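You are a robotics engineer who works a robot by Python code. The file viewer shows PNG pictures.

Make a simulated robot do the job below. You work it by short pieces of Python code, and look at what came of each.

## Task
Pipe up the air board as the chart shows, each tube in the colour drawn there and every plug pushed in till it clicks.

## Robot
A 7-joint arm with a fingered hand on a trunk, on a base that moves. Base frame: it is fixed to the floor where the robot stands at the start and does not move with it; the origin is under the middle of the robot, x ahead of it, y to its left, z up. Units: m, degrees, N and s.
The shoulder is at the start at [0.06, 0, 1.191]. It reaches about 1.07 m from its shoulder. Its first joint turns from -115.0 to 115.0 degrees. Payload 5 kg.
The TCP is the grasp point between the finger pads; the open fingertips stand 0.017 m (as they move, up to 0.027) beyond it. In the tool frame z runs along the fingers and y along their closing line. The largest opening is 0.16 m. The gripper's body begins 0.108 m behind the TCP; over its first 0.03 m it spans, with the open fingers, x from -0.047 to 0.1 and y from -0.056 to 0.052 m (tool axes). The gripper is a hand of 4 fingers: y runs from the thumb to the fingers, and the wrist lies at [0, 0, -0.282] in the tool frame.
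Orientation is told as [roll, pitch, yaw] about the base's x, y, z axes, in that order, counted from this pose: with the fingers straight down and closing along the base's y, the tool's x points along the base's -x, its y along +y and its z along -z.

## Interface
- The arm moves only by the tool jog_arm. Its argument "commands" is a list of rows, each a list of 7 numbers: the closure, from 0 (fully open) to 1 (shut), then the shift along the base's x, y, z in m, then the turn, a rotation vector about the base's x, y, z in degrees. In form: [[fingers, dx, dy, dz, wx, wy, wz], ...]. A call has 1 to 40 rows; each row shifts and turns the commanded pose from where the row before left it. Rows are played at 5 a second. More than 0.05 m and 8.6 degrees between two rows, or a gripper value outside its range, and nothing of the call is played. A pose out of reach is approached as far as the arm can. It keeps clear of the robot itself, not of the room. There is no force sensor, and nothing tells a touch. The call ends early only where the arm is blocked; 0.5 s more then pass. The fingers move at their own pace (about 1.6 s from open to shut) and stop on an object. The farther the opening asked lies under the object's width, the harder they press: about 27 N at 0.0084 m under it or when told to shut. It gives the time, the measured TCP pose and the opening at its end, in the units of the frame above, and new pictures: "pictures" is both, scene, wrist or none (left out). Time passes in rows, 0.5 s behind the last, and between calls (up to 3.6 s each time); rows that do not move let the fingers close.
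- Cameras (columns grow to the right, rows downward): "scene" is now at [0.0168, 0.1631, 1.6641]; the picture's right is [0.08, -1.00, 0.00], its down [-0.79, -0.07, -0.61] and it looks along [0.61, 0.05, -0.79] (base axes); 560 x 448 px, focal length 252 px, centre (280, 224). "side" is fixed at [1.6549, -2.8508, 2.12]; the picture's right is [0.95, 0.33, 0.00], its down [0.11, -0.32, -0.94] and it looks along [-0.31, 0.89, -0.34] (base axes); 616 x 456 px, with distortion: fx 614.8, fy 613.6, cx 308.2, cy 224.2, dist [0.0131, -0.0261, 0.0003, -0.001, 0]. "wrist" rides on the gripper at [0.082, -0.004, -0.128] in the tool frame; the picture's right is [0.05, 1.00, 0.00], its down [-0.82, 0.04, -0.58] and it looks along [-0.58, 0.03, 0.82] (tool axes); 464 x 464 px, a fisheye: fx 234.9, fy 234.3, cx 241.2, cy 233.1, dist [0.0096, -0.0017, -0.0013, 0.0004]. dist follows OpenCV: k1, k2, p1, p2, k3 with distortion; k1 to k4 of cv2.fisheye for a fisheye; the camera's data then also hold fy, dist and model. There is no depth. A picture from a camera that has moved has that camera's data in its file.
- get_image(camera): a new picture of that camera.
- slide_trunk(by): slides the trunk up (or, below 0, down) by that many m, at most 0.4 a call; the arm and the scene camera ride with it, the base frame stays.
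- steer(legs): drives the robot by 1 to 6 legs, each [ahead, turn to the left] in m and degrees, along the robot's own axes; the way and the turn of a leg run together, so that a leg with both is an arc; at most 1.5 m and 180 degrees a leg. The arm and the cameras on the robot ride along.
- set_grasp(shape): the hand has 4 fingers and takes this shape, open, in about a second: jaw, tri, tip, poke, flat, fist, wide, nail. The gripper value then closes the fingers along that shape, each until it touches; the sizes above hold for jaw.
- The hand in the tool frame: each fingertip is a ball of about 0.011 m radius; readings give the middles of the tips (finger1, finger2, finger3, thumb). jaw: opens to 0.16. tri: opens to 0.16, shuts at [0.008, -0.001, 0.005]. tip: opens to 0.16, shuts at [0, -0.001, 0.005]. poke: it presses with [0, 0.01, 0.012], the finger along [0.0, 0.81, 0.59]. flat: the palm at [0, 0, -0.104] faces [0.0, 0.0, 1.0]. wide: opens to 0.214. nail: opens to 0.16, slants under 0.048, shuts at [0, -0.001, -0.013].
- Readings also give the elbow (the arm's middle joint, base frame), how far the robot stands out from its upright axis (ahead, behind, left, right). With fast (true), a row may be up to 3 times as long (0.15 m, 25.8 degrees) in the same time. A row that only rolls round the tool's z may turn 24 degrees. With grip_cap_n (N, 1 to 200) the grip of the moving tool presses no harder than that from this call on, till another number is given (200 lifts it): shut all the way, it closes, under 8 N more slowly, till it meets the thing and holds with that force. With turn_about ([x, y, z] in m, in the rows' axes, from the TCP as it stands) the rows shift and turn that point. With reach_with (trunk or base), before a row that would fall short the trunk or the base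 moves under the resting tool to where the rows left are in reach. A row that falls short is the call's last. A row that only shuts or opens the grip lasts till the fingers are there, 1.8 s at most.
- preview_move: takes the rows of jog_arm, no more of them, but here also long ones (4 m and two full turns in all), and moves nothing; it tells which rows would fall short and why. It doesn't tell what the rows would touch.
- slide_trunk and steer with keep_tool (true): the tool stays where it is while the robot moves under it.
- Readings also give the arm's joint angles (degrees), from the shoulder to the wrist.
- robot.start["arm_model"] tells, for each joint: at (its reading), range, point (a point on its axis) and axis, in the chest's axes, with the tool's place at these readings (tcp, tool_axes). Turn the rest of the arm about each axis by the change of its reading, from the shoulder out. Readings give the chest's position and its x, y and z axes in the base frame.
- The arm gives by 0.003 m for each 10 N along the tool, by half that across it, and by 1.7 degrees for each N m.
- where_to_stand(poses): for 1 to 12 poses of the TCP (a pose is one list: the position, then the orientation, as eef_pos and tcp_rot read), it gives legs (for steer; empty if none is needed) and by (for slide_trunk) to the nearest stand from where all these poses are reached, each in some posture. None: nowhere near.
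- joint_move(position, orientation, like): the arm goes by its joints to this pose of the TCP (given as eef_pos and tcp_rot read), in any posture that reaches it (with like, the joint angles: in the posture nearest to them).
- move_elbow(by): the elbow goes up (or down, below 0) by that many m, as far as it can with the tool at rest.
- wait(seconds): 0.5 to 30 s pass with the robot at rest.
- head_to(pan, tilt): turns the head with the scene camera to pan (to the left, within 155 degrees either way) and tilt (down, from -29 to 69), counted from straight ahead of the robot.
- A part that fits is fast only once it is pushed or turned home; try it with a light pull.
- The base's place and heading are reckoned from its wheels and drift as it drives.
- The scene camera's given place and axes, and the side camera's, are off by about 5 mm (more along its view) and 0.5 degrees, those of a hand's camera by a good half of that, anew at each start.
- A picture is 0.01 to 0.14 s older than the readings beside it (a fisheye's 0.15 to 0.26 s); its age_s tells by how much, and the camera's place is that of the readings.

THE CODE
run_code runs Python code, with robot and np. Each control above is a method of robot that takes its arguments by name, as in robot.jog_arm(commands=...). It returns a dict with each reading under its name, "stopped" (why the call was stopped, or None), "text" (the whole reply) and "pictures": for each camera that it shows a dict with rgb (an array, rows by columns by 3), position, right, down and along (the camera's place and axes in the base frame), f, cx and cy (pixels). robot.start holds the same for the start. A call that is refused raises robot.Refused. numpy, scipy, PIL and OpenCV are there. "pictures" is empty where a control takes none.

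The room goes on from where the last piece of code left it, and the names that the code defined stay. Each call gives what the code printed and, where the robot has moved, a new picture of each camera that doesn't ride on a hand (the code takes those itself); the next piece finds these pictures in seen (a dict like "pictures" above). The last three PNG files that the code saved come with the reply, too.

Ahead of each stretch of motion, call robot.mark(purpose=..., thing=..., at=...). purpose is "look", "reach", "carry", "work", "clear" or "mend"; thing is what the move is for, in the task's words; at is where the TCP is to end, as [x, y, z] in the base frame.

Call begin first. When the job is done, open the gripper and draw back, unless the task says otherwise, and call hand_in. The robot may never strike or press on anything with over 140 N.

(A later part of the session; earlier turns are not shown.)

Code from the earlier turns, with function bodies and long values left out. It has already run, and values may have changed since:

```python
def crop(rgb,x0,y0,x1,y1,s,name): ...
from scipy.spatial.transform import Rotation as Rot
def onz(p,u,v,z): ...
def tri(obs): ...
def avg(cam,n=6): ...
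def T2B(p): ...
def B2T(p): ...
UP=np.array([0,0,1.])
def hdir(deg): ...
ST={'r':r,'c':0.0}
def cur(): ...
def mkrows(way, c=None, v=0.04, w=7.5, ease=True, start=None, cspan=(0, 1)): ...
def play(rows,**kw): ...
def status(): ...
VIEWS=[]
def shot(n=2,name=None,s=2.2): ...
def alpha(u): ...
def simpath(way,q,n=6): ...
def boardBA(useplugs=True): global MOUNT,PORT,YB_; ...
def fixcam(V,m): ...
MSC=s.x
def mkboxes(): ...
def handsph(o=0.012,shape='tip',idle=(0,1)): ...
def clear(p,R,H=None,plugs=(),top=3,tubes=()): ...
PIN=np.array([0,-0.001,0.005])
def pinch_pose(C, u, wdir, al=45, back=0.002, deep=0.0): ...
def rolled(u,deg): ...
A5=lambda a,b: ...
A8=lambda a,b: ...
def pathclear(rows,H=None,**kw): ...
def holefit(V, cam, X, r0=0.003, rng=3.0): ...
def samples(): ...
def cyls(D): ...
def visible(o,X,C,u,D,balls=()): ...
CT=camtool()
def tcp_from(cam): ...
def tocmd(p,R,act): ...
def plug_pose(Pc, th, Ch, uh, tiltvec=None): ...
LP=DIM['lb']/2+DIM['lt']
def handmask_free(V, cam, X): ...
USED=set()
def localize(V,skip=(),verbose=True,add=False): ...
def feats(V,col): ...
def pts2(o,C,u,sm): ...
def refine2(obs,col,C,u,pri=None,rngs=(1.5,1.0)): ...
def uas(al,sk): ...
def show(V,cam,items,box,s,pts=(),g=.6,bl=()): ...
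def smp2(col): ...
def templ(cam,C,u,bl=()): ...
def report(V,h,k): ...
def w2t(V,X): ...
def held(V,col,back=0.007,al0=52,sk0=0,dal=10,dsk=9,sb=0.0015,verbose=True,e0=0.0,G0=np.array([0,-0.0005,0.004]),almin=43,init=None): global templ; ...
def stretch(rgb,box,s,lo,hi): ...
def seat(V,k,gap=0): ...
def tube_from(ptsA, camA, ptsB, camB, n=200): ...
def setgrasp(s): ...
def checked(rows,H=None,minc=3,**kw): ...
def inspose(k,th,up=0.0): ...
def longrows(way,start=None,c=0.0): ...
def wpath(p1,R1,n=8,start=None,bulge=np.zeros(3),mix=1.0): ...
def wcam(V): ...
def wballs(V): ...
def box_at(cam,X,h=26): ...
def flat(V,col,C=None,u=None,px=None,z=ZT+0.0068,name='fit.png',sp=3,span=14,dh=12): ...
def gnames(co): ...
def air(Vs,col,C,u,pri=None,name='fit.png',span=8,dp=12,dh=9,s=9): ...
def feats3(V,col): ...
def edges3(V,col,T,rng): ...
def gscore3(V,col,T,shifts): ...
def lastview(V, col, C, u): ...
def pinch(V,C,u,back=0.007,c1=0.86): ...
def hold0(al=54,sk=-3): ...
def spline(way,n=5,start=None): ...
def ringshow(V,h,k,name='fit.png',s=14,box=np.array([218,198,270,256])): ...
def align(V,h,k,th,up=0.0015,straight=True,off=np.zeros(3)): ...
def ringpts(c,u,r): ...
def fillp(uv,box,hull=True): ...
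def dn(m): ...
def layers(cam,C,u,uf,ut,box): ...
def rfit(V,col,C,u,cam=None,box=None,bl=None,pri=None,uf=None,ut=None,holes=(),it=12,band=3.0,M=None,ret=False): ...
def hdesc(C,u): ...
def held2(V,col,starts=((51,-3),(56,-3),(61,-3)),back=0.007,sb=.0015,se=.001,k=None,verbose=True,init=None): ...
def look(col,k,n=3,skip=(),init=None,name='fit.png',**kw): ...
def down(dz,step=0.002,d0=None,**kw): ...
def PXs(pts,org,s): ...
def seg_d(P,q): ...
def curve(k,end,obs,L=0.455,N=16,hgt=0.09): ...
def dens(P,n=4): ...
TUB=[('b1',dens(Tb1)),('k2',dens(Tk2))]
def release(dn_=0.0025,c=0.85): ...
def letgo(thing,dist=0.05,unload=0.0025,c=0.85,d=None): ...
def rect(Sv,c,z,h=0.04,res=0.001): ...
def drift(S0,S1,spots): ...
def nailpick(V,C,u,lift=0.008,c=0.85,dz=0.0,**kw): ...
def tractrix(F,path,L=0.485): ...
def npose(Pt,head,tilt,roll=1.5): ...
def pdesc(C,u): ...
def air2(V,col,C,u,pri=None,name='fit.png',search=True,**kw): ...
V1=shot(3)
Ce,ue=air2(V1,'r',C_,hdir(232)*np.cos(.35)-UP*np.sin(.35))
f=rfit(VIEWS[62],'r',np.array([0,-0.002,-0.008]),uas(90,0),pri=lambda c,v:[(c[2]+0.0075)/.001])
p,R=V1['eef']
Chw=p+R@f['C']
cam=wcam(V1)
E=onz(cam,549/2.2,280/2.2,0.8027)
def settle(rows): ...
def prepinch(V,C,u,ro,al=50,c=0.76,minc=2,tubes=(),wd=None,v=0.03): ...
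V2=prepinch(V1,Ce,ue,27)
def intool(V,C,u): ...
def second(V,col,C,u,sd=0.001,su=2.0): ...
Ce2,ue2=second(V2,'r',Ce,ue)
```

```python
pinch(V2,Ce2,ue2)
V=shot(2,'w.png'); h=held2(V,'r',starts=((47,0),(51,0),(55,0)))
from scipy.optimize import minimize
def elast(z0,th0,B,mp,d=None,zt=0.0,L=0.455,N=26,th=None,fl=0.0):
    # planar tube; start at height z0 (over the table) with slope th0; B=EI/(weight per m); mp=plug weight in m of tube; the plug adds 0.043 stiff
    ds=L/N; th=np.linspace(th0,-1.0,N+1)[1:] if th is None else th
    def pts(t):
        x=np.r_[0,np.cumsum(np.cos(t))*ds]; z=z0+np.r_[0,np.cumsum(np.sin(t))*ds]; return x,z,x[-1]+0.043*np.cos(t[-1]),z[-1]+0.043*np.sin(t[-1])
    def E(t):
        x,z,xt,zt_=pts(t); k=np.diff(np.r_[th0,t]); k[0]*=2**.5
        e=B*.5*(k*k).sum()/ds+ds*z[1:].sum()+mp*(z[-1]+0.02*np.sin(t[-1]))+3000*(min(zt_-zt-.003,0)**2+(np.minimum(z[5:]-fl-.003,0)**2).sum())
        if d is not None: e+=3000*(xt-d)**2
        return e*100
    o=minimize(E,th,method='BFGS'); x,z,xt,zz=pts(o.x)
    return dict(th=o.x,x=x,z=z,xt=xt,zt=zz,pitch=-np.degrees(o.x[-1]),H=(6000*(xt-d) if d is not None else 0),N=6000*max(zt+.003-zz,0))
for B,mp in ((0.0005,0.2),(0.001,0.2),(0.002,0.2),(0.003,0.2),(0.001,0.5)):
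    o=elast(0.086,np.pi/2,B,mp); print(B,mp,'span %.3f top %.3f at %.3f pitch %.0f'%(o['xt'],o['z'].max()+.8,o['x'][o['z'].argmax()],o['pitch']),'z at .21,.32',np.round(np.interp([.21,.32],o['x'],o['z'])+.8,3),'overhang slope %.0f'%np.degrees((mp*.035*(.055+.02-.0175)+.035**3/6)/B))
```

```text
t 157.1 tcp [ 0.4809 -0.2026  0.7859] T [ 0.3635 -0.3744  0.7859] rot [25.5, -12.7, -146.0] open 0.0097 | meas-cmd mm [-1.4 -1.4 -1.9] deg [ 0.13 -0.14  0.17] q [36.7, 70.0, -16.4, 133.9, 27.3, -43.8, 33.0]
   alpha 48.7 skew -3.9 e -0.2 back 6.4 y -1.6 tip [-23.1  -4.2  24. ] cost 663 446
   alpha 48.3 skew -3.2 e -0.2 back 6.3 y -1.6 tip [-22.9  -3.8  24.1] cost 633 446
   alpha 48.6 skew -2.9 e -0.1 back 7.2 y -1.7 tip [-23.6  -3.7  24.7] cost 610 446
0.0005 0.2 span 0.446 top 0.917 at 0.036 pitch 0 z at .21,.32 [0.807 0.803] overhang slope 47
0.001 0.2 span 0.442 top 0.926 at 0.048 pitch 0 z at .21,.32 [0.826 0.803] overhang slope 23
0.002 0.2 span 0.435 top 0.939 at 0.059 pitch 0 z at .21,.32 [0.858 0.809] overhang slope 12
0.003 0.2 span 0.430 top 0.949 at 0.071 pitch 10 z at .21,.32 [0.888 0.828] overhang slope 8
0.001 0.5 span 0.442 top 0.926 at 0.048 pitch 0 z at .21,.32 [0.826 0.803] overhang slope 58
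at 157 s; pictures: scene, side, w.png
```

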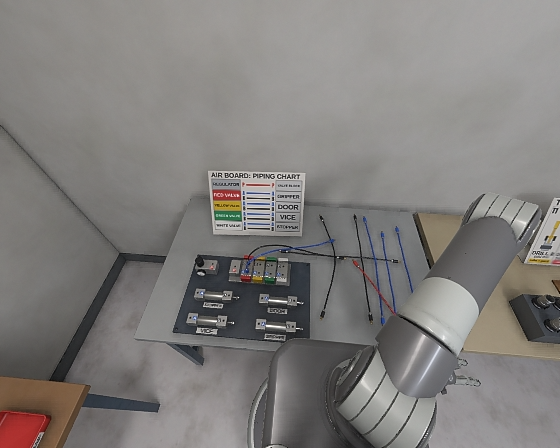

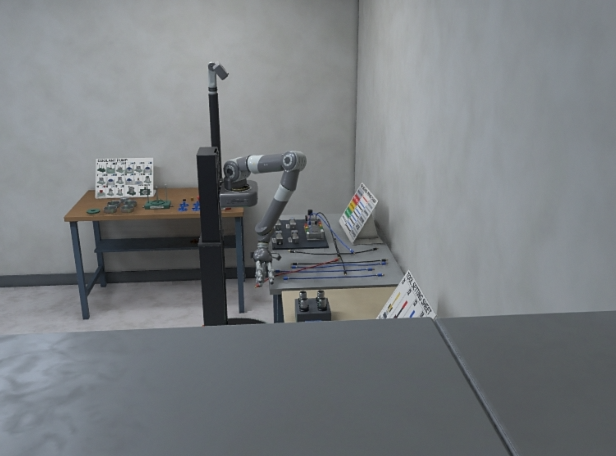

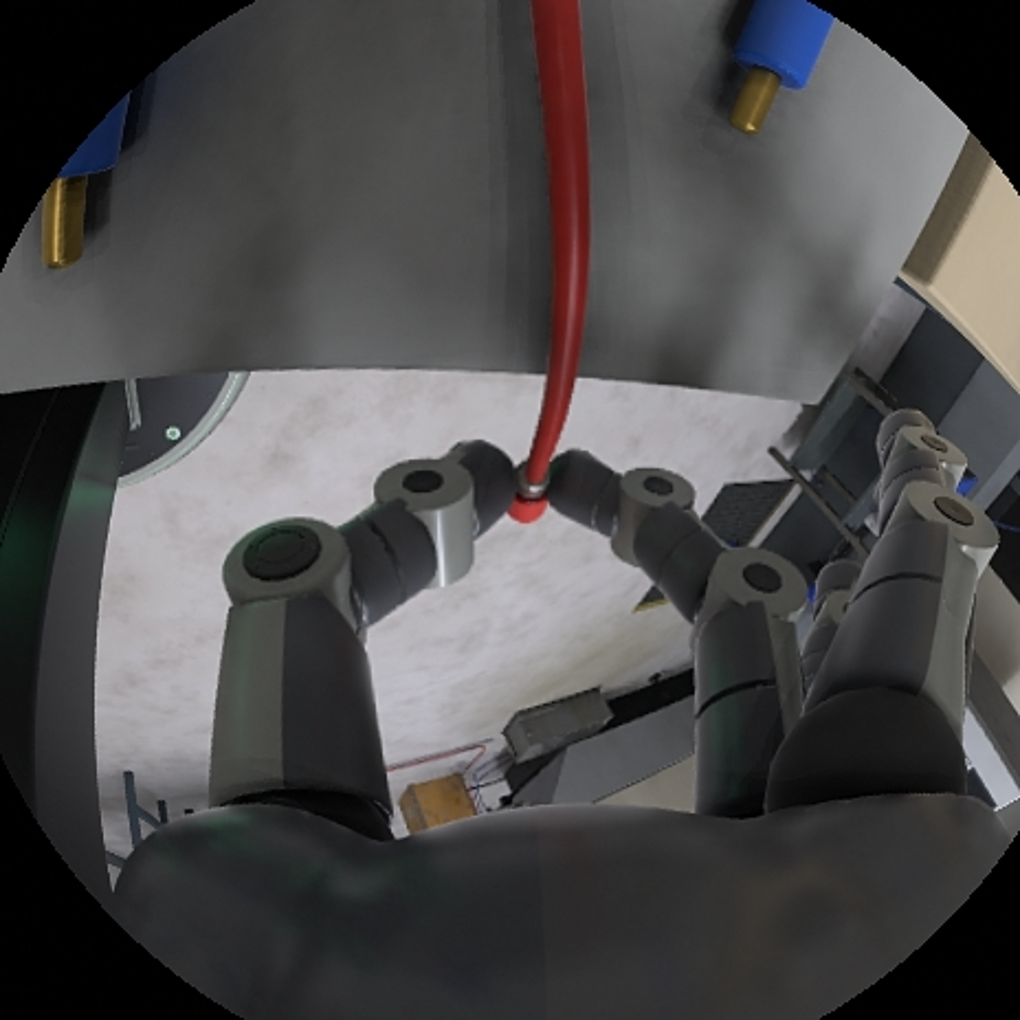

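```python
EB,EM=0.003,0.2
th=None
for d in (0.43,0.40,0.37,0.34,0.31,0.28,0.25,0.22,0.18):
    o=elast(0.086,np.pi/2,EB,EM,d=d,th=th); th=o['th']; print('span %.2f pitch %.0f top %.3f at %.3f  H/N %.2f N %.2f'%(d,o['pitch'],o['z'].max()+.8,o['x'][o['z'].argmax()],-o['H']/max(o['N'],1e-3),o['N']))
for sl in (90,70,50,30):
    o=elast(0.6,np.radians(sl),EB,EM); print('hanging: start slope',sl,'dx %.3f dz %.3f pitch %.0f'%(o['xt'],o['zt']-0.6,o['pitch']))
for z0 in (0.3,0.25,0.2,0.15,0.11):
    o=elast(z0,np.pi/2,EB,EM); print('frictionless z0',z0,'span %.3f pitch %.0f'%(o['xt'],o['pitch']))
```

```text
span 0.43 pitch 10 top 0.949 at 0.071  H/N -0.02 N 0.27
span 0.40 pitch 23 top 0.973 at 0.090  H/N -0.54 N 0.35
span 0.37 pitch 41 top 0.991 at 0.096  H/N -0.52 N 0.38
span 0.34 pitch 56 top 1.003 at 0.106  H/N -0.48 N 0.39
span 0.31 pitch 68 top 1.013 at 0.117  H/N -0.43 N 0.41
span 0.28 pitch 80 top 1.019 at 0.129  H/N -0.39 N 0.43
span 0.25 pitch 92 top 1.024 at 0.126  H/N -0.34 N 0.45
span 0.22 pitch 104 top 1.026 at 0.126  H/N -0.28 N 0.47
span 0.18 pitch 122 top 1.022 at 0.129  H/N -0.19 N 0.50
hanging: start slope 90 dx 0.158 dz -0.352 pitch 88
hanging: start slope 70 dx 0.153 dz -0.378 pitch 88
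hanging: start slope 50 dx 0.145 dz -0.403 pitch 88
hanging: start slope 30 dx 0.132 dz -0.427 pitch 89
frictionless z0 0.3 span 0.248 pitch 72
frictionless z0 0.25 span 0.320 pitch 53
frictionless z0 0.2 span 0.368 pitch 38
frictionless z0 0.15 span 0.402 pitch 24
frictionless z0 0.11 span 0.421 pitch 15
at 157 s; pictures: none, as the robot has not moved
```

```python
for al in (49,53):
    hh=hold0(al,-4)
    for k,rg in (('P',range(-60,1,10)),('regP',range(-40,41,10))):
        print(al,k,[(th,)+clear(*plug_pose(PORT[k]+UP*0.0109,th,*hh),plugs=USED,tubes=TUB,top=1)[0] for th in rg])
def plugp(Pt,th,lean=0,az=0,h=None):
    # plug's middle at Pt (table coords); its tail leans by `lean` degrees toward table azimuth az (0 back, -90 right)
    h=h or hold0(52,-3); p,R=plug_pose(T2B(Pt),th,*h); R=Rot.from_rotvec(np.cross(UP,hdir(23+az))*np.radians(lean)).as_matrix()@R
    return T2B(Pt)-R@h[0],R
```

```text
49 P [(-60, 2.5, 'Pblock', 'thn'), (-50, 2.5, 'Pblock', 'thn'), (-40, 2.5, 'Pblock', 'thn'), (-30, -0.5, 'fcaps', 'f30'), (-20, -10.9, 'fcaps', 'f30'), (-10, -11.1, 'valves', 'f30'), (0, -11.1, 'valves', 'f30')]
49 regP [(-40, -16.5, 'knob', 'thk1'), (-30, -16.3, 'knob', 'thk1'), (-20, -15.1, 'knob', 'thk1'), (-10, -13.1, 'knob', 'th1'), (0, -10.8, 'knob', 'th1'), (10, -8.7, 'Pblock', 'f30'), (20, -8.7, 'Pblock', 'f30'), (30, -4.5, 'Pblock', 'f30'), (40, 1.1, 'Pblock', 'f3k1')]
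53 P [(-60, 3.2, 'Pblock', 'thn'), (-50, 3.2, 'Pblock', 'thn'), (-40, 3.2, 'Pblock', 'thn'), (-30, -1.4, 'fcaps', 'f30'), (-20, -12.2, 'fcaps', 'f30'), (-10, -12.4, 'valves', 'f30'), (0, -12.4, 'valves', 'f30')]
53 regP [(-40, -16.8, 'knob', 'thk1'), (-30, -16.6, 'knob', 'thk1'), (-20, -15.2, 'knob', 'thk1'), (-10, -13.7, 'knob', 'th1'), (0, -10.9, 'knob', 'th1'), (10, -10.0, 'Pblock', 'f30'), (20, -10.0, 'Pblock', 'f30'), (30, -5.8, 'rcaps', 'f30'), (40, -1.6, 'Pblock', 'f3k1')]
at 157 s; pictures: none, as the robot has not moved
```

```python
for al in (49,53):
    hh=hold0(al,-4)
    for th in range(40,81,8): print(al,th,clear(*plug_pose(PORT['regP']+UP*0.0109,th,*hh),plugs=USED,tubes=TUB,top=4))
USE2=USED|{'regP'}
for th in (-55,-45,-38): print('P',th,clear(*plug_pose(PORT['P']+UP*0.0109,th,*hold0(52,0)),plugs=USE2,tubes=TUB,top=4))
```

```text
49 40 [(1.1, 'Pblock', 'f3k1'), (2.2, 'gauge', 'th0'), (4.7, 'reg', 'thn'), (6.0, 'knob', 'thn')]
49 48 [(1.7, 'gauge', 'th0'), (4.7, 'reg', 'thn'), (6.5, 'Pblock', 'f3k1'), (6.9, 'knob', 'thn')]
49 56 [(1.9, 'gauge', 'th0'), (4.7, 'reg', 'thn'), (8.2, 'knob', 'thn'), (15.7, 'Pblock', 'f3k1')]
49 64 [(2.7, 'gauge', 'th0'), (4.7, 'reg', 'thn'), (10.0, 'knob', 'thn'), (16.1, 'plug RA', 'palm')]
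49 72 [(2.5, 'gauge', 'thn'), (4.7, 'reg', 'thn'), (12.3, 'knob', 'thn'), (17.6, 'plug RB', 'palm')]
49 80 [(4.0, 'gauge', 'thn'), (4.7, 'reg', 'thn'), (14.9, 'knob', 'thn'), (15.3, 'plug RB', 'palm')]
53 40 [(-1.6, 'Pblock', 'f3k1'), (2.2, 'gauge', 'th0'), (5.3, 'reg', 'thn'), (5.7, 'knob', 'thn')]
53 48 [(1.7, 'gauge', 'th0'), (4.8, 'Pblock', 'f3k1'), (5.3, 'reg', 'thn'), (6.5, 'knob', 'thn')]
53 56 [(1.8, 'gauge', 'th0'), (5.3, 'reg', 'thn'), (7.7, 'knob', 'thn'), (13.3, 'Pblock', 'f31')]
53 64 [(2.6, 'gauge', 'th0'), (5.3, 'reg', 'thn'), (7.9, 'plug RA', 'palm'), (9.5, 'knob', 'thn')]
53 72 [(2.2, 'gauge', 'thn'), (5.3, 'reg', 'thn'), (8.7, 'b1', 'palm'), (10.8, 'plug RB', 'palm')]
53 80 [(3.0, 'gauge', 'thn'), (5.3, 'reg', 'thn'), (6.9, 'plug RB', 'palm'), (8.7, 'plug RA', 'palm')]
P -55 [(-3.2, 'plug regP', 'th2'), (4.5, 'Pblock', 'thn'), (6.6, 'stBh', 'f3k1'), (13.7, 'valves', 'f2n')]
P -45 [(-0.7, 'plug regP', 'th2'), (4.5, 'Pblock', 'thn'), (12.4, 'valves', 'f2n'), (16.4, 'stBh', 'f3k1')]
P -38 [(3.1, 'plug regP', 'thk2'), (4.5, 'Pblock', 'thn'), (11.8, 'valves', 'f2n'), (12.0, 'fcaps', 'f30')]
at 157 s; pictures: none, as the robot has not moved
```

```python
TH=56; h=hold0(50,-3)
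robot.mark(purpose='carry',thing='red plug to the regulator port P',at=[float(x) for x in plug_pose(PORT['regP']+UP*0.0109,TH,*h)[0]])
p,R=ST['cmd']; w1=plugp([0.39,-0.365,0.875],22,58,25,h)
print(np.degrees(Rot.from_matrix(w1[1]@R.T).as_rotvec()))
rows=mkrows([(p+T2B([0.003,0.0,0.025]),R),w1],v=0.035,w=6.5)
if checked(rows,H=handsph(0.012)):
    play(rows); status(); off=ST['cmd'][0]-cur()[0]; Sc0=avg('scene',6); pb=cur()
    r=robot.steer(legs=[[-0.08,0]],keep_tool=True); ST['r']=r; print(r['stopped'],r['robot x, y, heading']); status(); Sc=avg('scene',6)
    dr=drift(Sc0,Sc,[((0.555,0.012),.806,.03),((1.03,-0.19),.806,.04),((0.76,0.055),.811,.025),((0.435,0.565),.811,.025),((0.76,0.565),.811,.015),((0.69,0.19),.857,.025)])
```

```text
[20.4331 11.9114 11.6817]
rows 6 clear ((22.4, 'table', 'f10'), 0) every row is in reach
t 158.8 tcp [ 0.5042 -0.18    0.8832] T [ 0.3938 -0.3627  0.8832] rot [2.3, -8.0, -129.9] open 0.0097 | meas-cmd mm [-2.  -1.   0.5] deg [-0.14 -0.24  0.13] q [50.9, 45.0, -11.3, 132.5, -7.8, 1.5, 10.9]
None [0.1079, 0.0309, 23.2]
t 161.3 tcp [ 0.503  -0.18    0.8823] T [ 0.3927 -0.3622  0.8823] rot [2.3, -8.0, -130.0] open 0.0097 | meas-cmd mm [-3.2 -1.  -0.4] deg [-0.14 -0.24  0.03] q [41.8, 46.5, -10.9, 125.4, -5.3, 9.5, 13.9]
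(0.555, 0.012) [ 0.1 -0.3] 0.96
(1.03, -0.19) [-1.9 -0.2] 0.94
(0.76, 0.055) [-0.2 -1.2] 0.98
(0.435, 0.565) [-1.  -0.3] 0.97
(0.76, 0.565) [-1.7 -1.7] 0.95
(0.69, 0.19) [-0.8 -0.5] 0.88
at 161 s; pictures: scene, side
```

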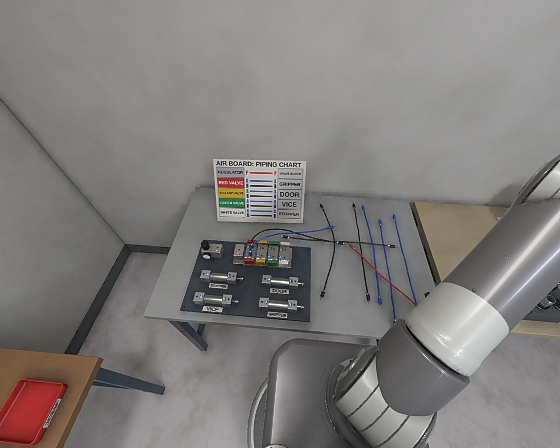

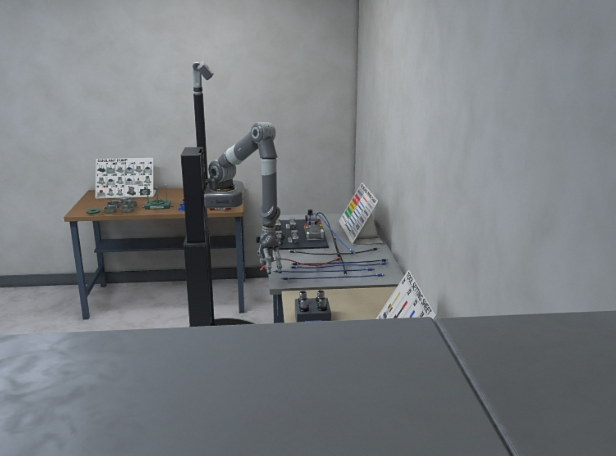

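```python
ST['cmd']=(ST['cmd'][0]+[-0.0024,-0.001,0],ST['cmd'][1])
for k in PORT: PORT[k]=PORT[k]+T2B([0,-0.001,0])
pt,Rt=plug_pose(PORT['regP']+UP*(LP+0.010),TH,*h)
way=spline([plugp([0.52,-0.28,1.06],25,48,28,h),plugp([0.635,-0.17,1.21],27,36,15,h),plugp([0.68,0.03,1.25],33,26,-45,h),plugp([0.68,0.215,1.19],42,22,-92,h),plugp([0.685,0.37,1.04],52,10,-92,h),plugp([0.692,0.452,0.935],56,2,-92,h),(pt,Rt)])
rows=settle(mkrows(way,v=0.04,w=6.5))
ok=checked(rows,H=handsph(0.012),plugs=USED,tubes=TUB)
q=simpath(way[4::5],ST['r']['joint angles'])
```

```text
rows 34 clear ((9.7, 'knob', 'thn'), 32) every row is in reach
[ 37.  26.  -4. 128.  -6.  28.  11.] 0.0
[ 33.  14.   2. 118.  -6.  52.  10.] 0.0
[ 33.  10.   8. 113.  14.  67.   3.] 0.0
[ 32.   9.  18. 131.  64.  58. -28.] 0.0
[ 17.  24.  27. 139. 116.  54. -86.] 0.0
[  -5.   44.   23.  125.  137.   45. -107.] 0.0
[ -23.   63.   16.  104.  152.   37. -115.] 0.0
at 161 s; pictures: scene, side
```

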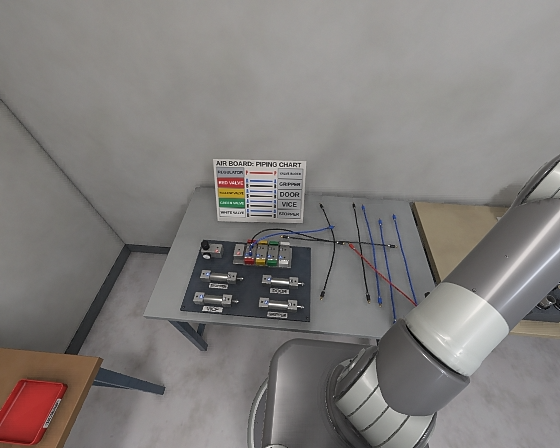

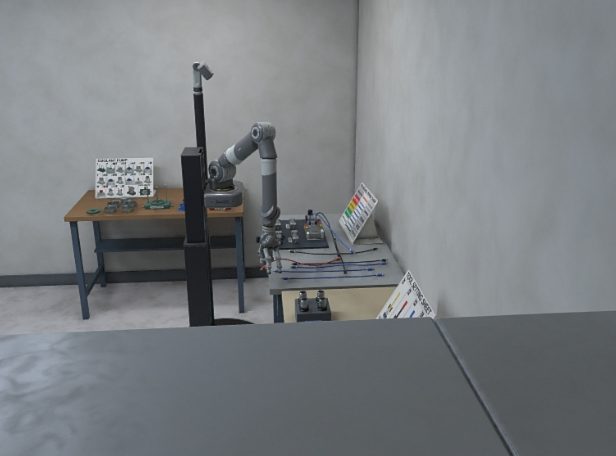

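```python
way=spline([plugp([0.52,-0.28,1.06],25,48,28,h),plugp([0.635,-0.17,1.21],27,36,15,h),plugp([0.68,0.02,1.25],33,26,-45,h),plugp([0.68,0.20,1.225],41,22,-92,h)])
rows=settle(mkrows(way,v=0.04,w=6.5))
if checked(rows,H=handsph(0.012),plugs=USED,tubes=TUB):
    play(rows); status(); V=shot(1,'w.png')
    Sc=avg('scene',1); Sd=avg('side',1); crop(Sc['rgb'],160,100,420,330,5,'sc.png'); crop(Sd['rgb'],240,110,400,300,6,'sd.png')
```

```text
rows 24 clear ((76.2, 'table', 'thn'), 0) every row is in reach
t 166.5 tcp [0.5475 0.4432 1.2318] T [0.6771 0.194  1.2318] rot [-28.4, 63.1, -137.9] open 0.0096 | meas-cmd mm [-0.6 -0.5 -1.2] deg [0.1  0.06 0.  ] q [21.8, 12.9, 24.9, 140.1, 103.1, 53.4, -66.5]
at 168 s; pictures: scene, side, w.png, sc.png, sd.png
```

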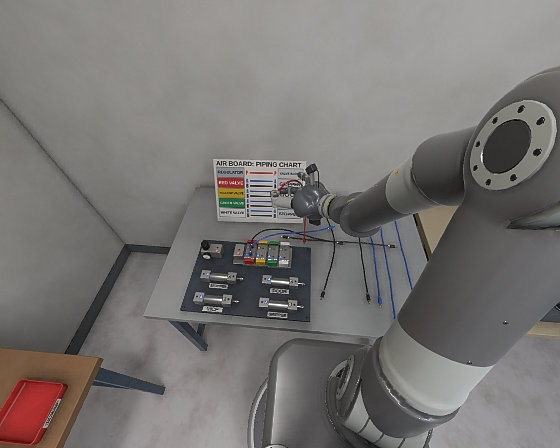

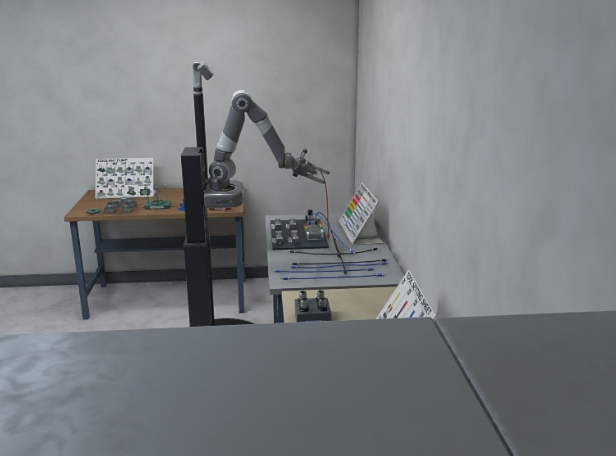

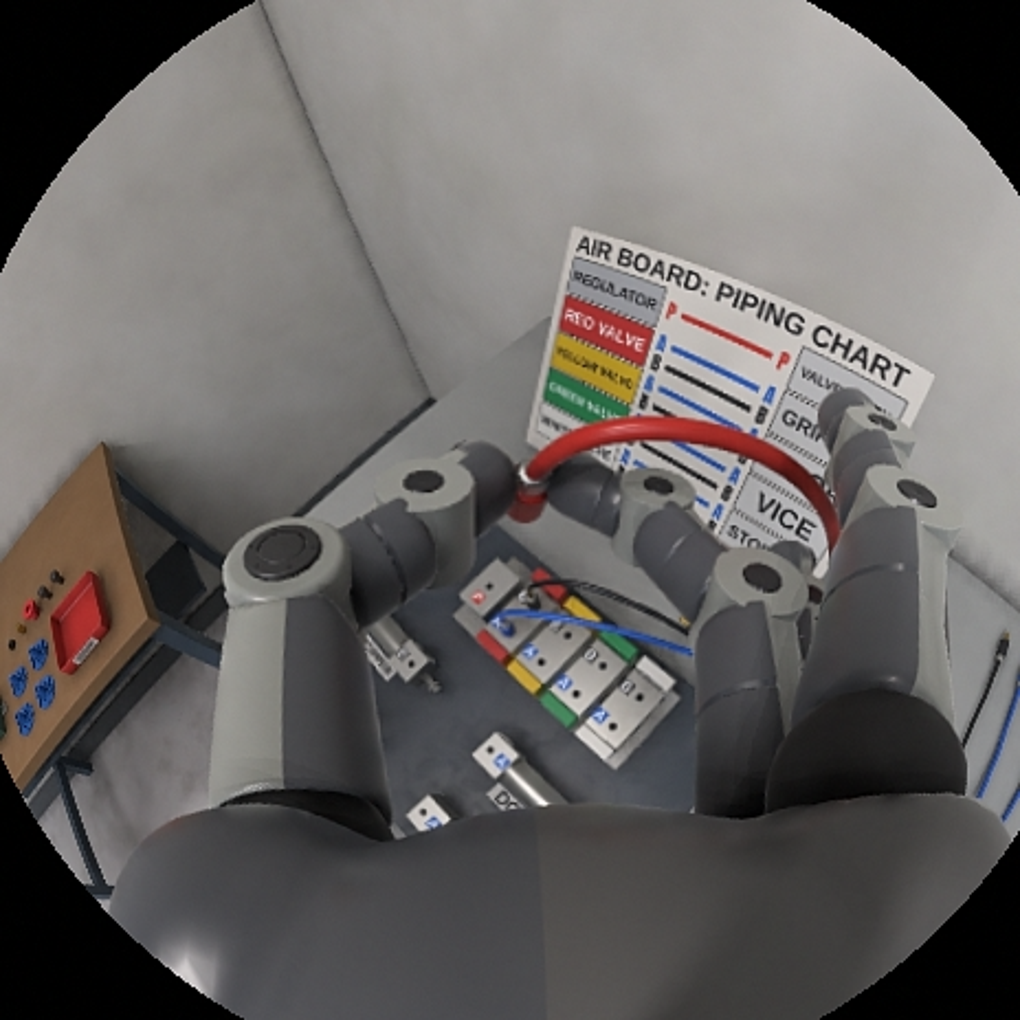

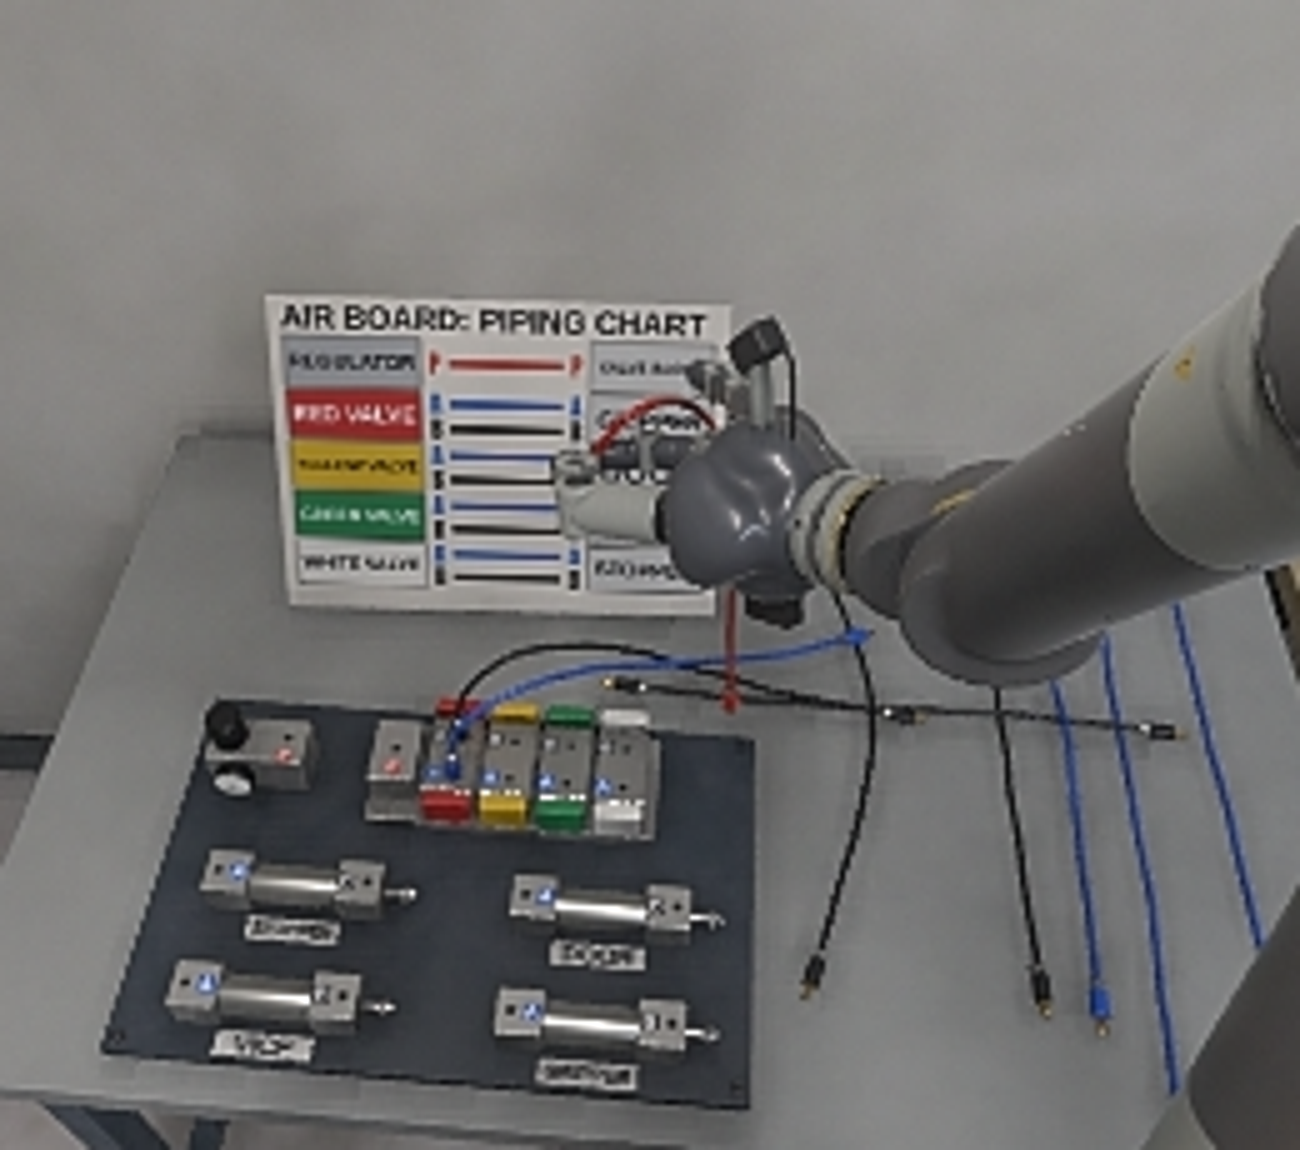

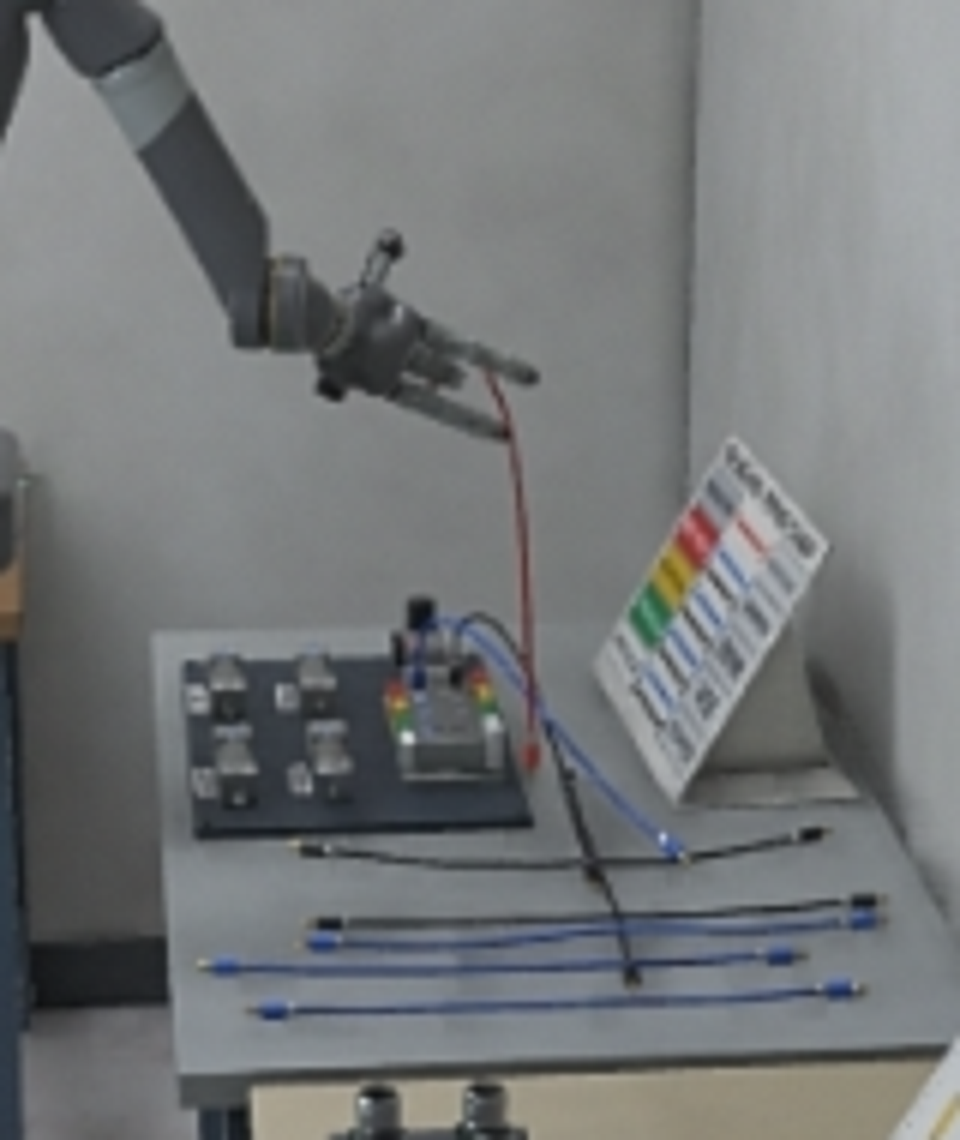

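```python
cS_=fixcam(Sc,MSC); print('F',B2T(tri([(cS_,*PXs([(731,700)],(160,100),5)[0]),(Sd,*PXs([(531,752)],(240,110),6)[0])])[0]))
way=spline([plugp([0.635,0.205,1.205],2,22,-68,h),plugp([0.63,0.245,1.12],2,15,-68,h),plugp([0.66,0.36,1.02],28,7,-75,h),plugp([0.689,0.448,0.94],53,1,-85,h),(pt,Rt)])
rows=settle(mkrows(way,v=0.035,w=6.5))
if checked(rows,H=handsph(0.012),plugs=USED,tubes=TUB):
    play(rows); status(); V,h2=look('r','regP',starts=((47,-3),(51,-3),(55,-3)))
    Sc=avg('scene',3); Sd=avg('side',3); crop(Sc['rgb'],180,180,400,330,6,'sc.png')
```

```text
F [0.7652 0.0798 0.8561]
rows 22 clear ((9.7, 'knob', 'thn'), 20) would fall short: row 9, 10, 11, 12, 13, 14, 15, 16, 17, 18, 19, 20, 21 (row 9: joint 2, 5 at its end (1 is at the shoulder); short by 0.013 m and 1.0 degrees; another posture of the arm reaches the last pose; with reach_with the robot looks for a place from which the rows are in reach)
at 172 s; pictures: scene, side
```

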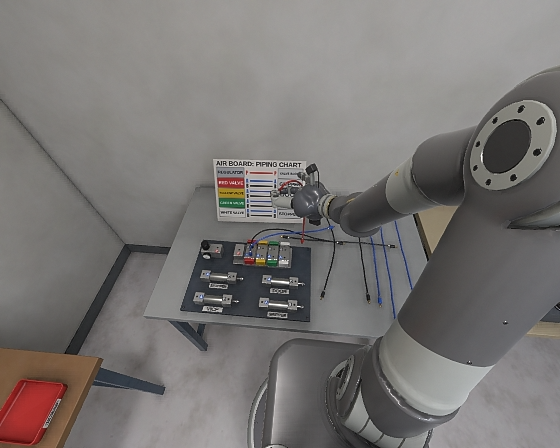

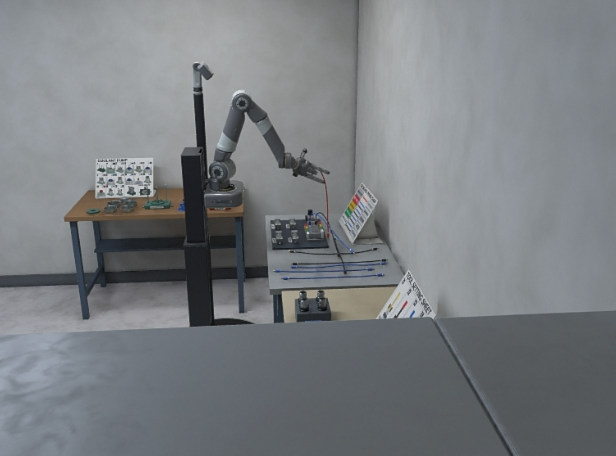

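```python
def pv(rows):
    return robot.preview_move(commands=rows[:40])['text'].split('\n')[0][:130]
q=simpath(way[4::5],ST['r']['joint angles'])
for th1,a1,ln in ((10,0.62,24),(15,0.61,26),(20,0.61,28),(5,0.63,32),(15,0.62,34)):
    w_=spline([plugp([a1,0.205,1.20],th1,ln,-55,h),plugp([a1,0.245,1.115],th1+2,ln-4,-55,h),plugp([0.655,0.36,1.02],38,ln*.5,-70,h),plugp([0.689,0.448,0.94],54,2,-85,h),(pt,Rt)])
    print(th1,a1,ln,pv(mkrows(w_,v=0.035,w=6.5)))
```

```text
[ 15.  -5.  30. 144. 121.  23. -28.] 0.0001
[ 74. -15. 103. 143. 164.  13. -40.] 0.0001
[ 99. -18. 137. 140. 164.  38. -62.] 0.1519
[112. -18. 147. 133. 143.  60. -74.] 0.329
[112. -18. 146. 133. 123.  86. -88.] 0.543
10 0.62 24 every row is in reach
15 0.61 26 every row is in reach
20 0.61 28 every row is in reach
5 0.63 32 every row is in reach
15 0.62 34 every row is in reach
at 176 s; pictures: scene, side
```

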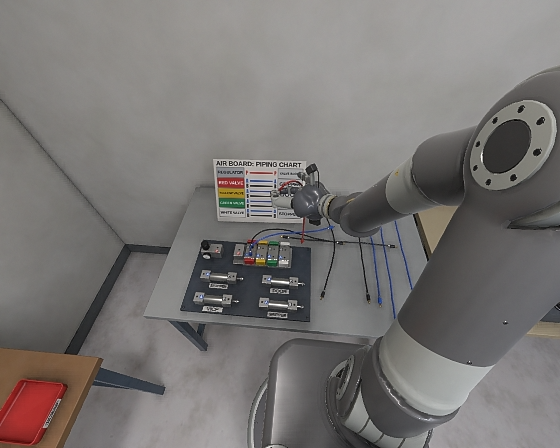

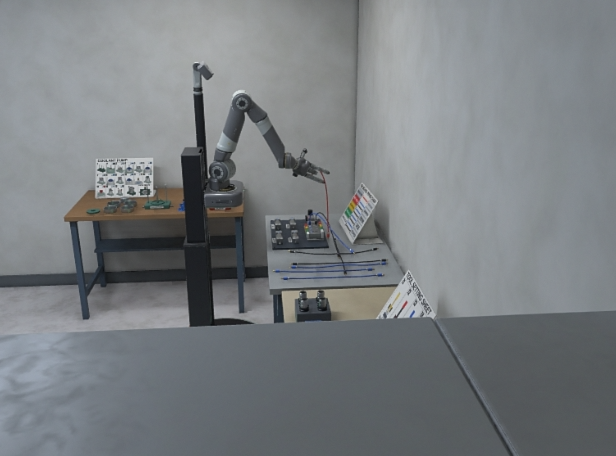

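```python
way=spline([plugp([0.605,0.20,1.205],8,29,-58,h),plugp([0.605,0.235,1.12],10,25,-58,h),plugp([0.652,0.355,1.02],36,14,-72,h),plugp([0.689,0.448,0.94],54,2,-85,h),(pt,Rt)])
rows=settle(mkrows(way,v=0.035,w=6.5))
if checked(rows,H=handsph(0.012),plugs=USED,tubes=TUB):
    play(rows); status(); V,h2=look('r','regP',starts=((47,-3),(51,-3),(55,-3)))
    Sc=avg('scene',3); Sd=avg('side',3); crop(Sc['rgb'],180,180,400,330,6,'sc.png')
```

```text
rows 21 clear ((9.7, 'knob', 'thn'), 19) would fall short: row 9 (row 9: joint 4, 5 at its end (1 is at the shoulder); short by 0.023 m and 2.0 degrees; another posture of the arm reaches the last pose; with reach_with the robot looks for a place from which the rows are in reach)
at 176 s; pictures: scene, side
```

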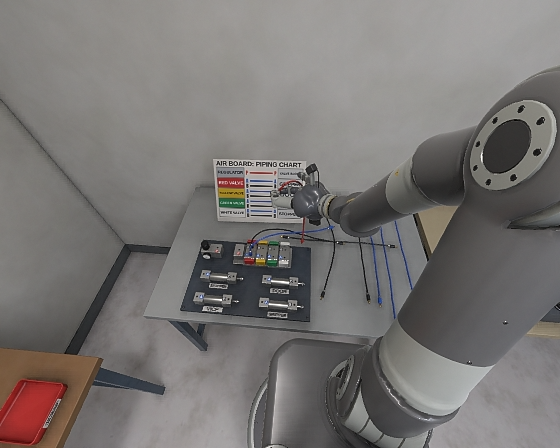

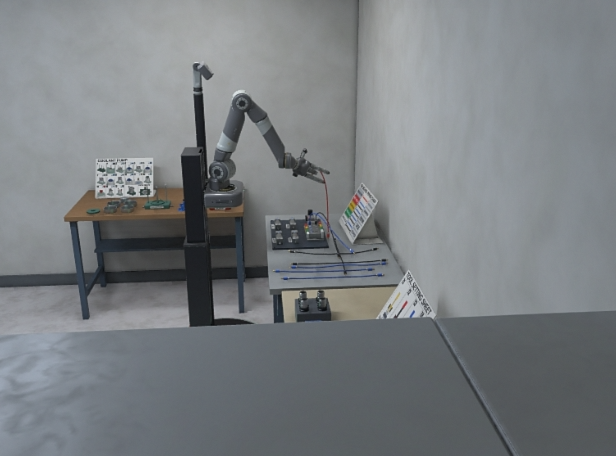

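```python
way=spline([plugp([0.615,0.20,1.205],9,30,-56,h),plugp([0.62,0.24,1.12],11,27,-56,h),plugp([0.662,0.36,1.02],36,15,-68,h),plugp([0.689,0.448,0.94],54,2,-85,h),(pt,Rt)])
rows=settle(mkrows(way,v=0.035,w=6.5))
if checked(rows,H=handsph(0.012),plugs=USED,tubes=TUB):
    play(rows); status(); V,h2=look('r','regP',starts=((47,-3),(51,-3),(55,-3)))
    Sc=avg('scene',3); Sd=avg('side',3); crop(Sc['rgb'],180,180,400,330,6,'sc.png')
```

```text
rows 21 clear ((9.7, 'knob', 'thn'), 19) every row is in reach
t 181.0 tcp [0.4569 0.6944 0.8996] T [0.6919 0.4607 0.8996] rot [5.0, 50.2, -95.0] open 0.0092 | meas-cmd mm [-0.7  1.1 -1.6] deg [ 0.27 -0.24 -0.34] q [-34.1, 61.8, 3.3, 104.3, 146.4, 42.1, -101.6]
loc {'P': [0.0, -0.0], 'viA': [-0.0, -0.1]} dv [-0.26  1.4   0.24 -0.09  0.02 -0.11]
   alpha 52.4 skew -7.2 e -0.1 back 6.7 y -0.6 tip [-24.4  -5.   22.7] cost 757 458
   alpha 53.8 skew -7.0 e 0.5 back 6.5 y -0.2 tip [-24.4  -4.4  22.5] cost 791 458
   alpha 53.8 skew -7.0 e 0.7 back 7.2 y -0.2 tip [-24.9  -4.6  23. ] cost 782 458
tip-hole (a,b,z) mm [-2.5  2.7  8.2] lean (a,b) deg [-4.5  0.5]
tcp(vis)-cmd mm [ 0.4  2.2 -2.2]
at 187 s; pictures: scene, side, w.png, fit.png, sc.png
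```

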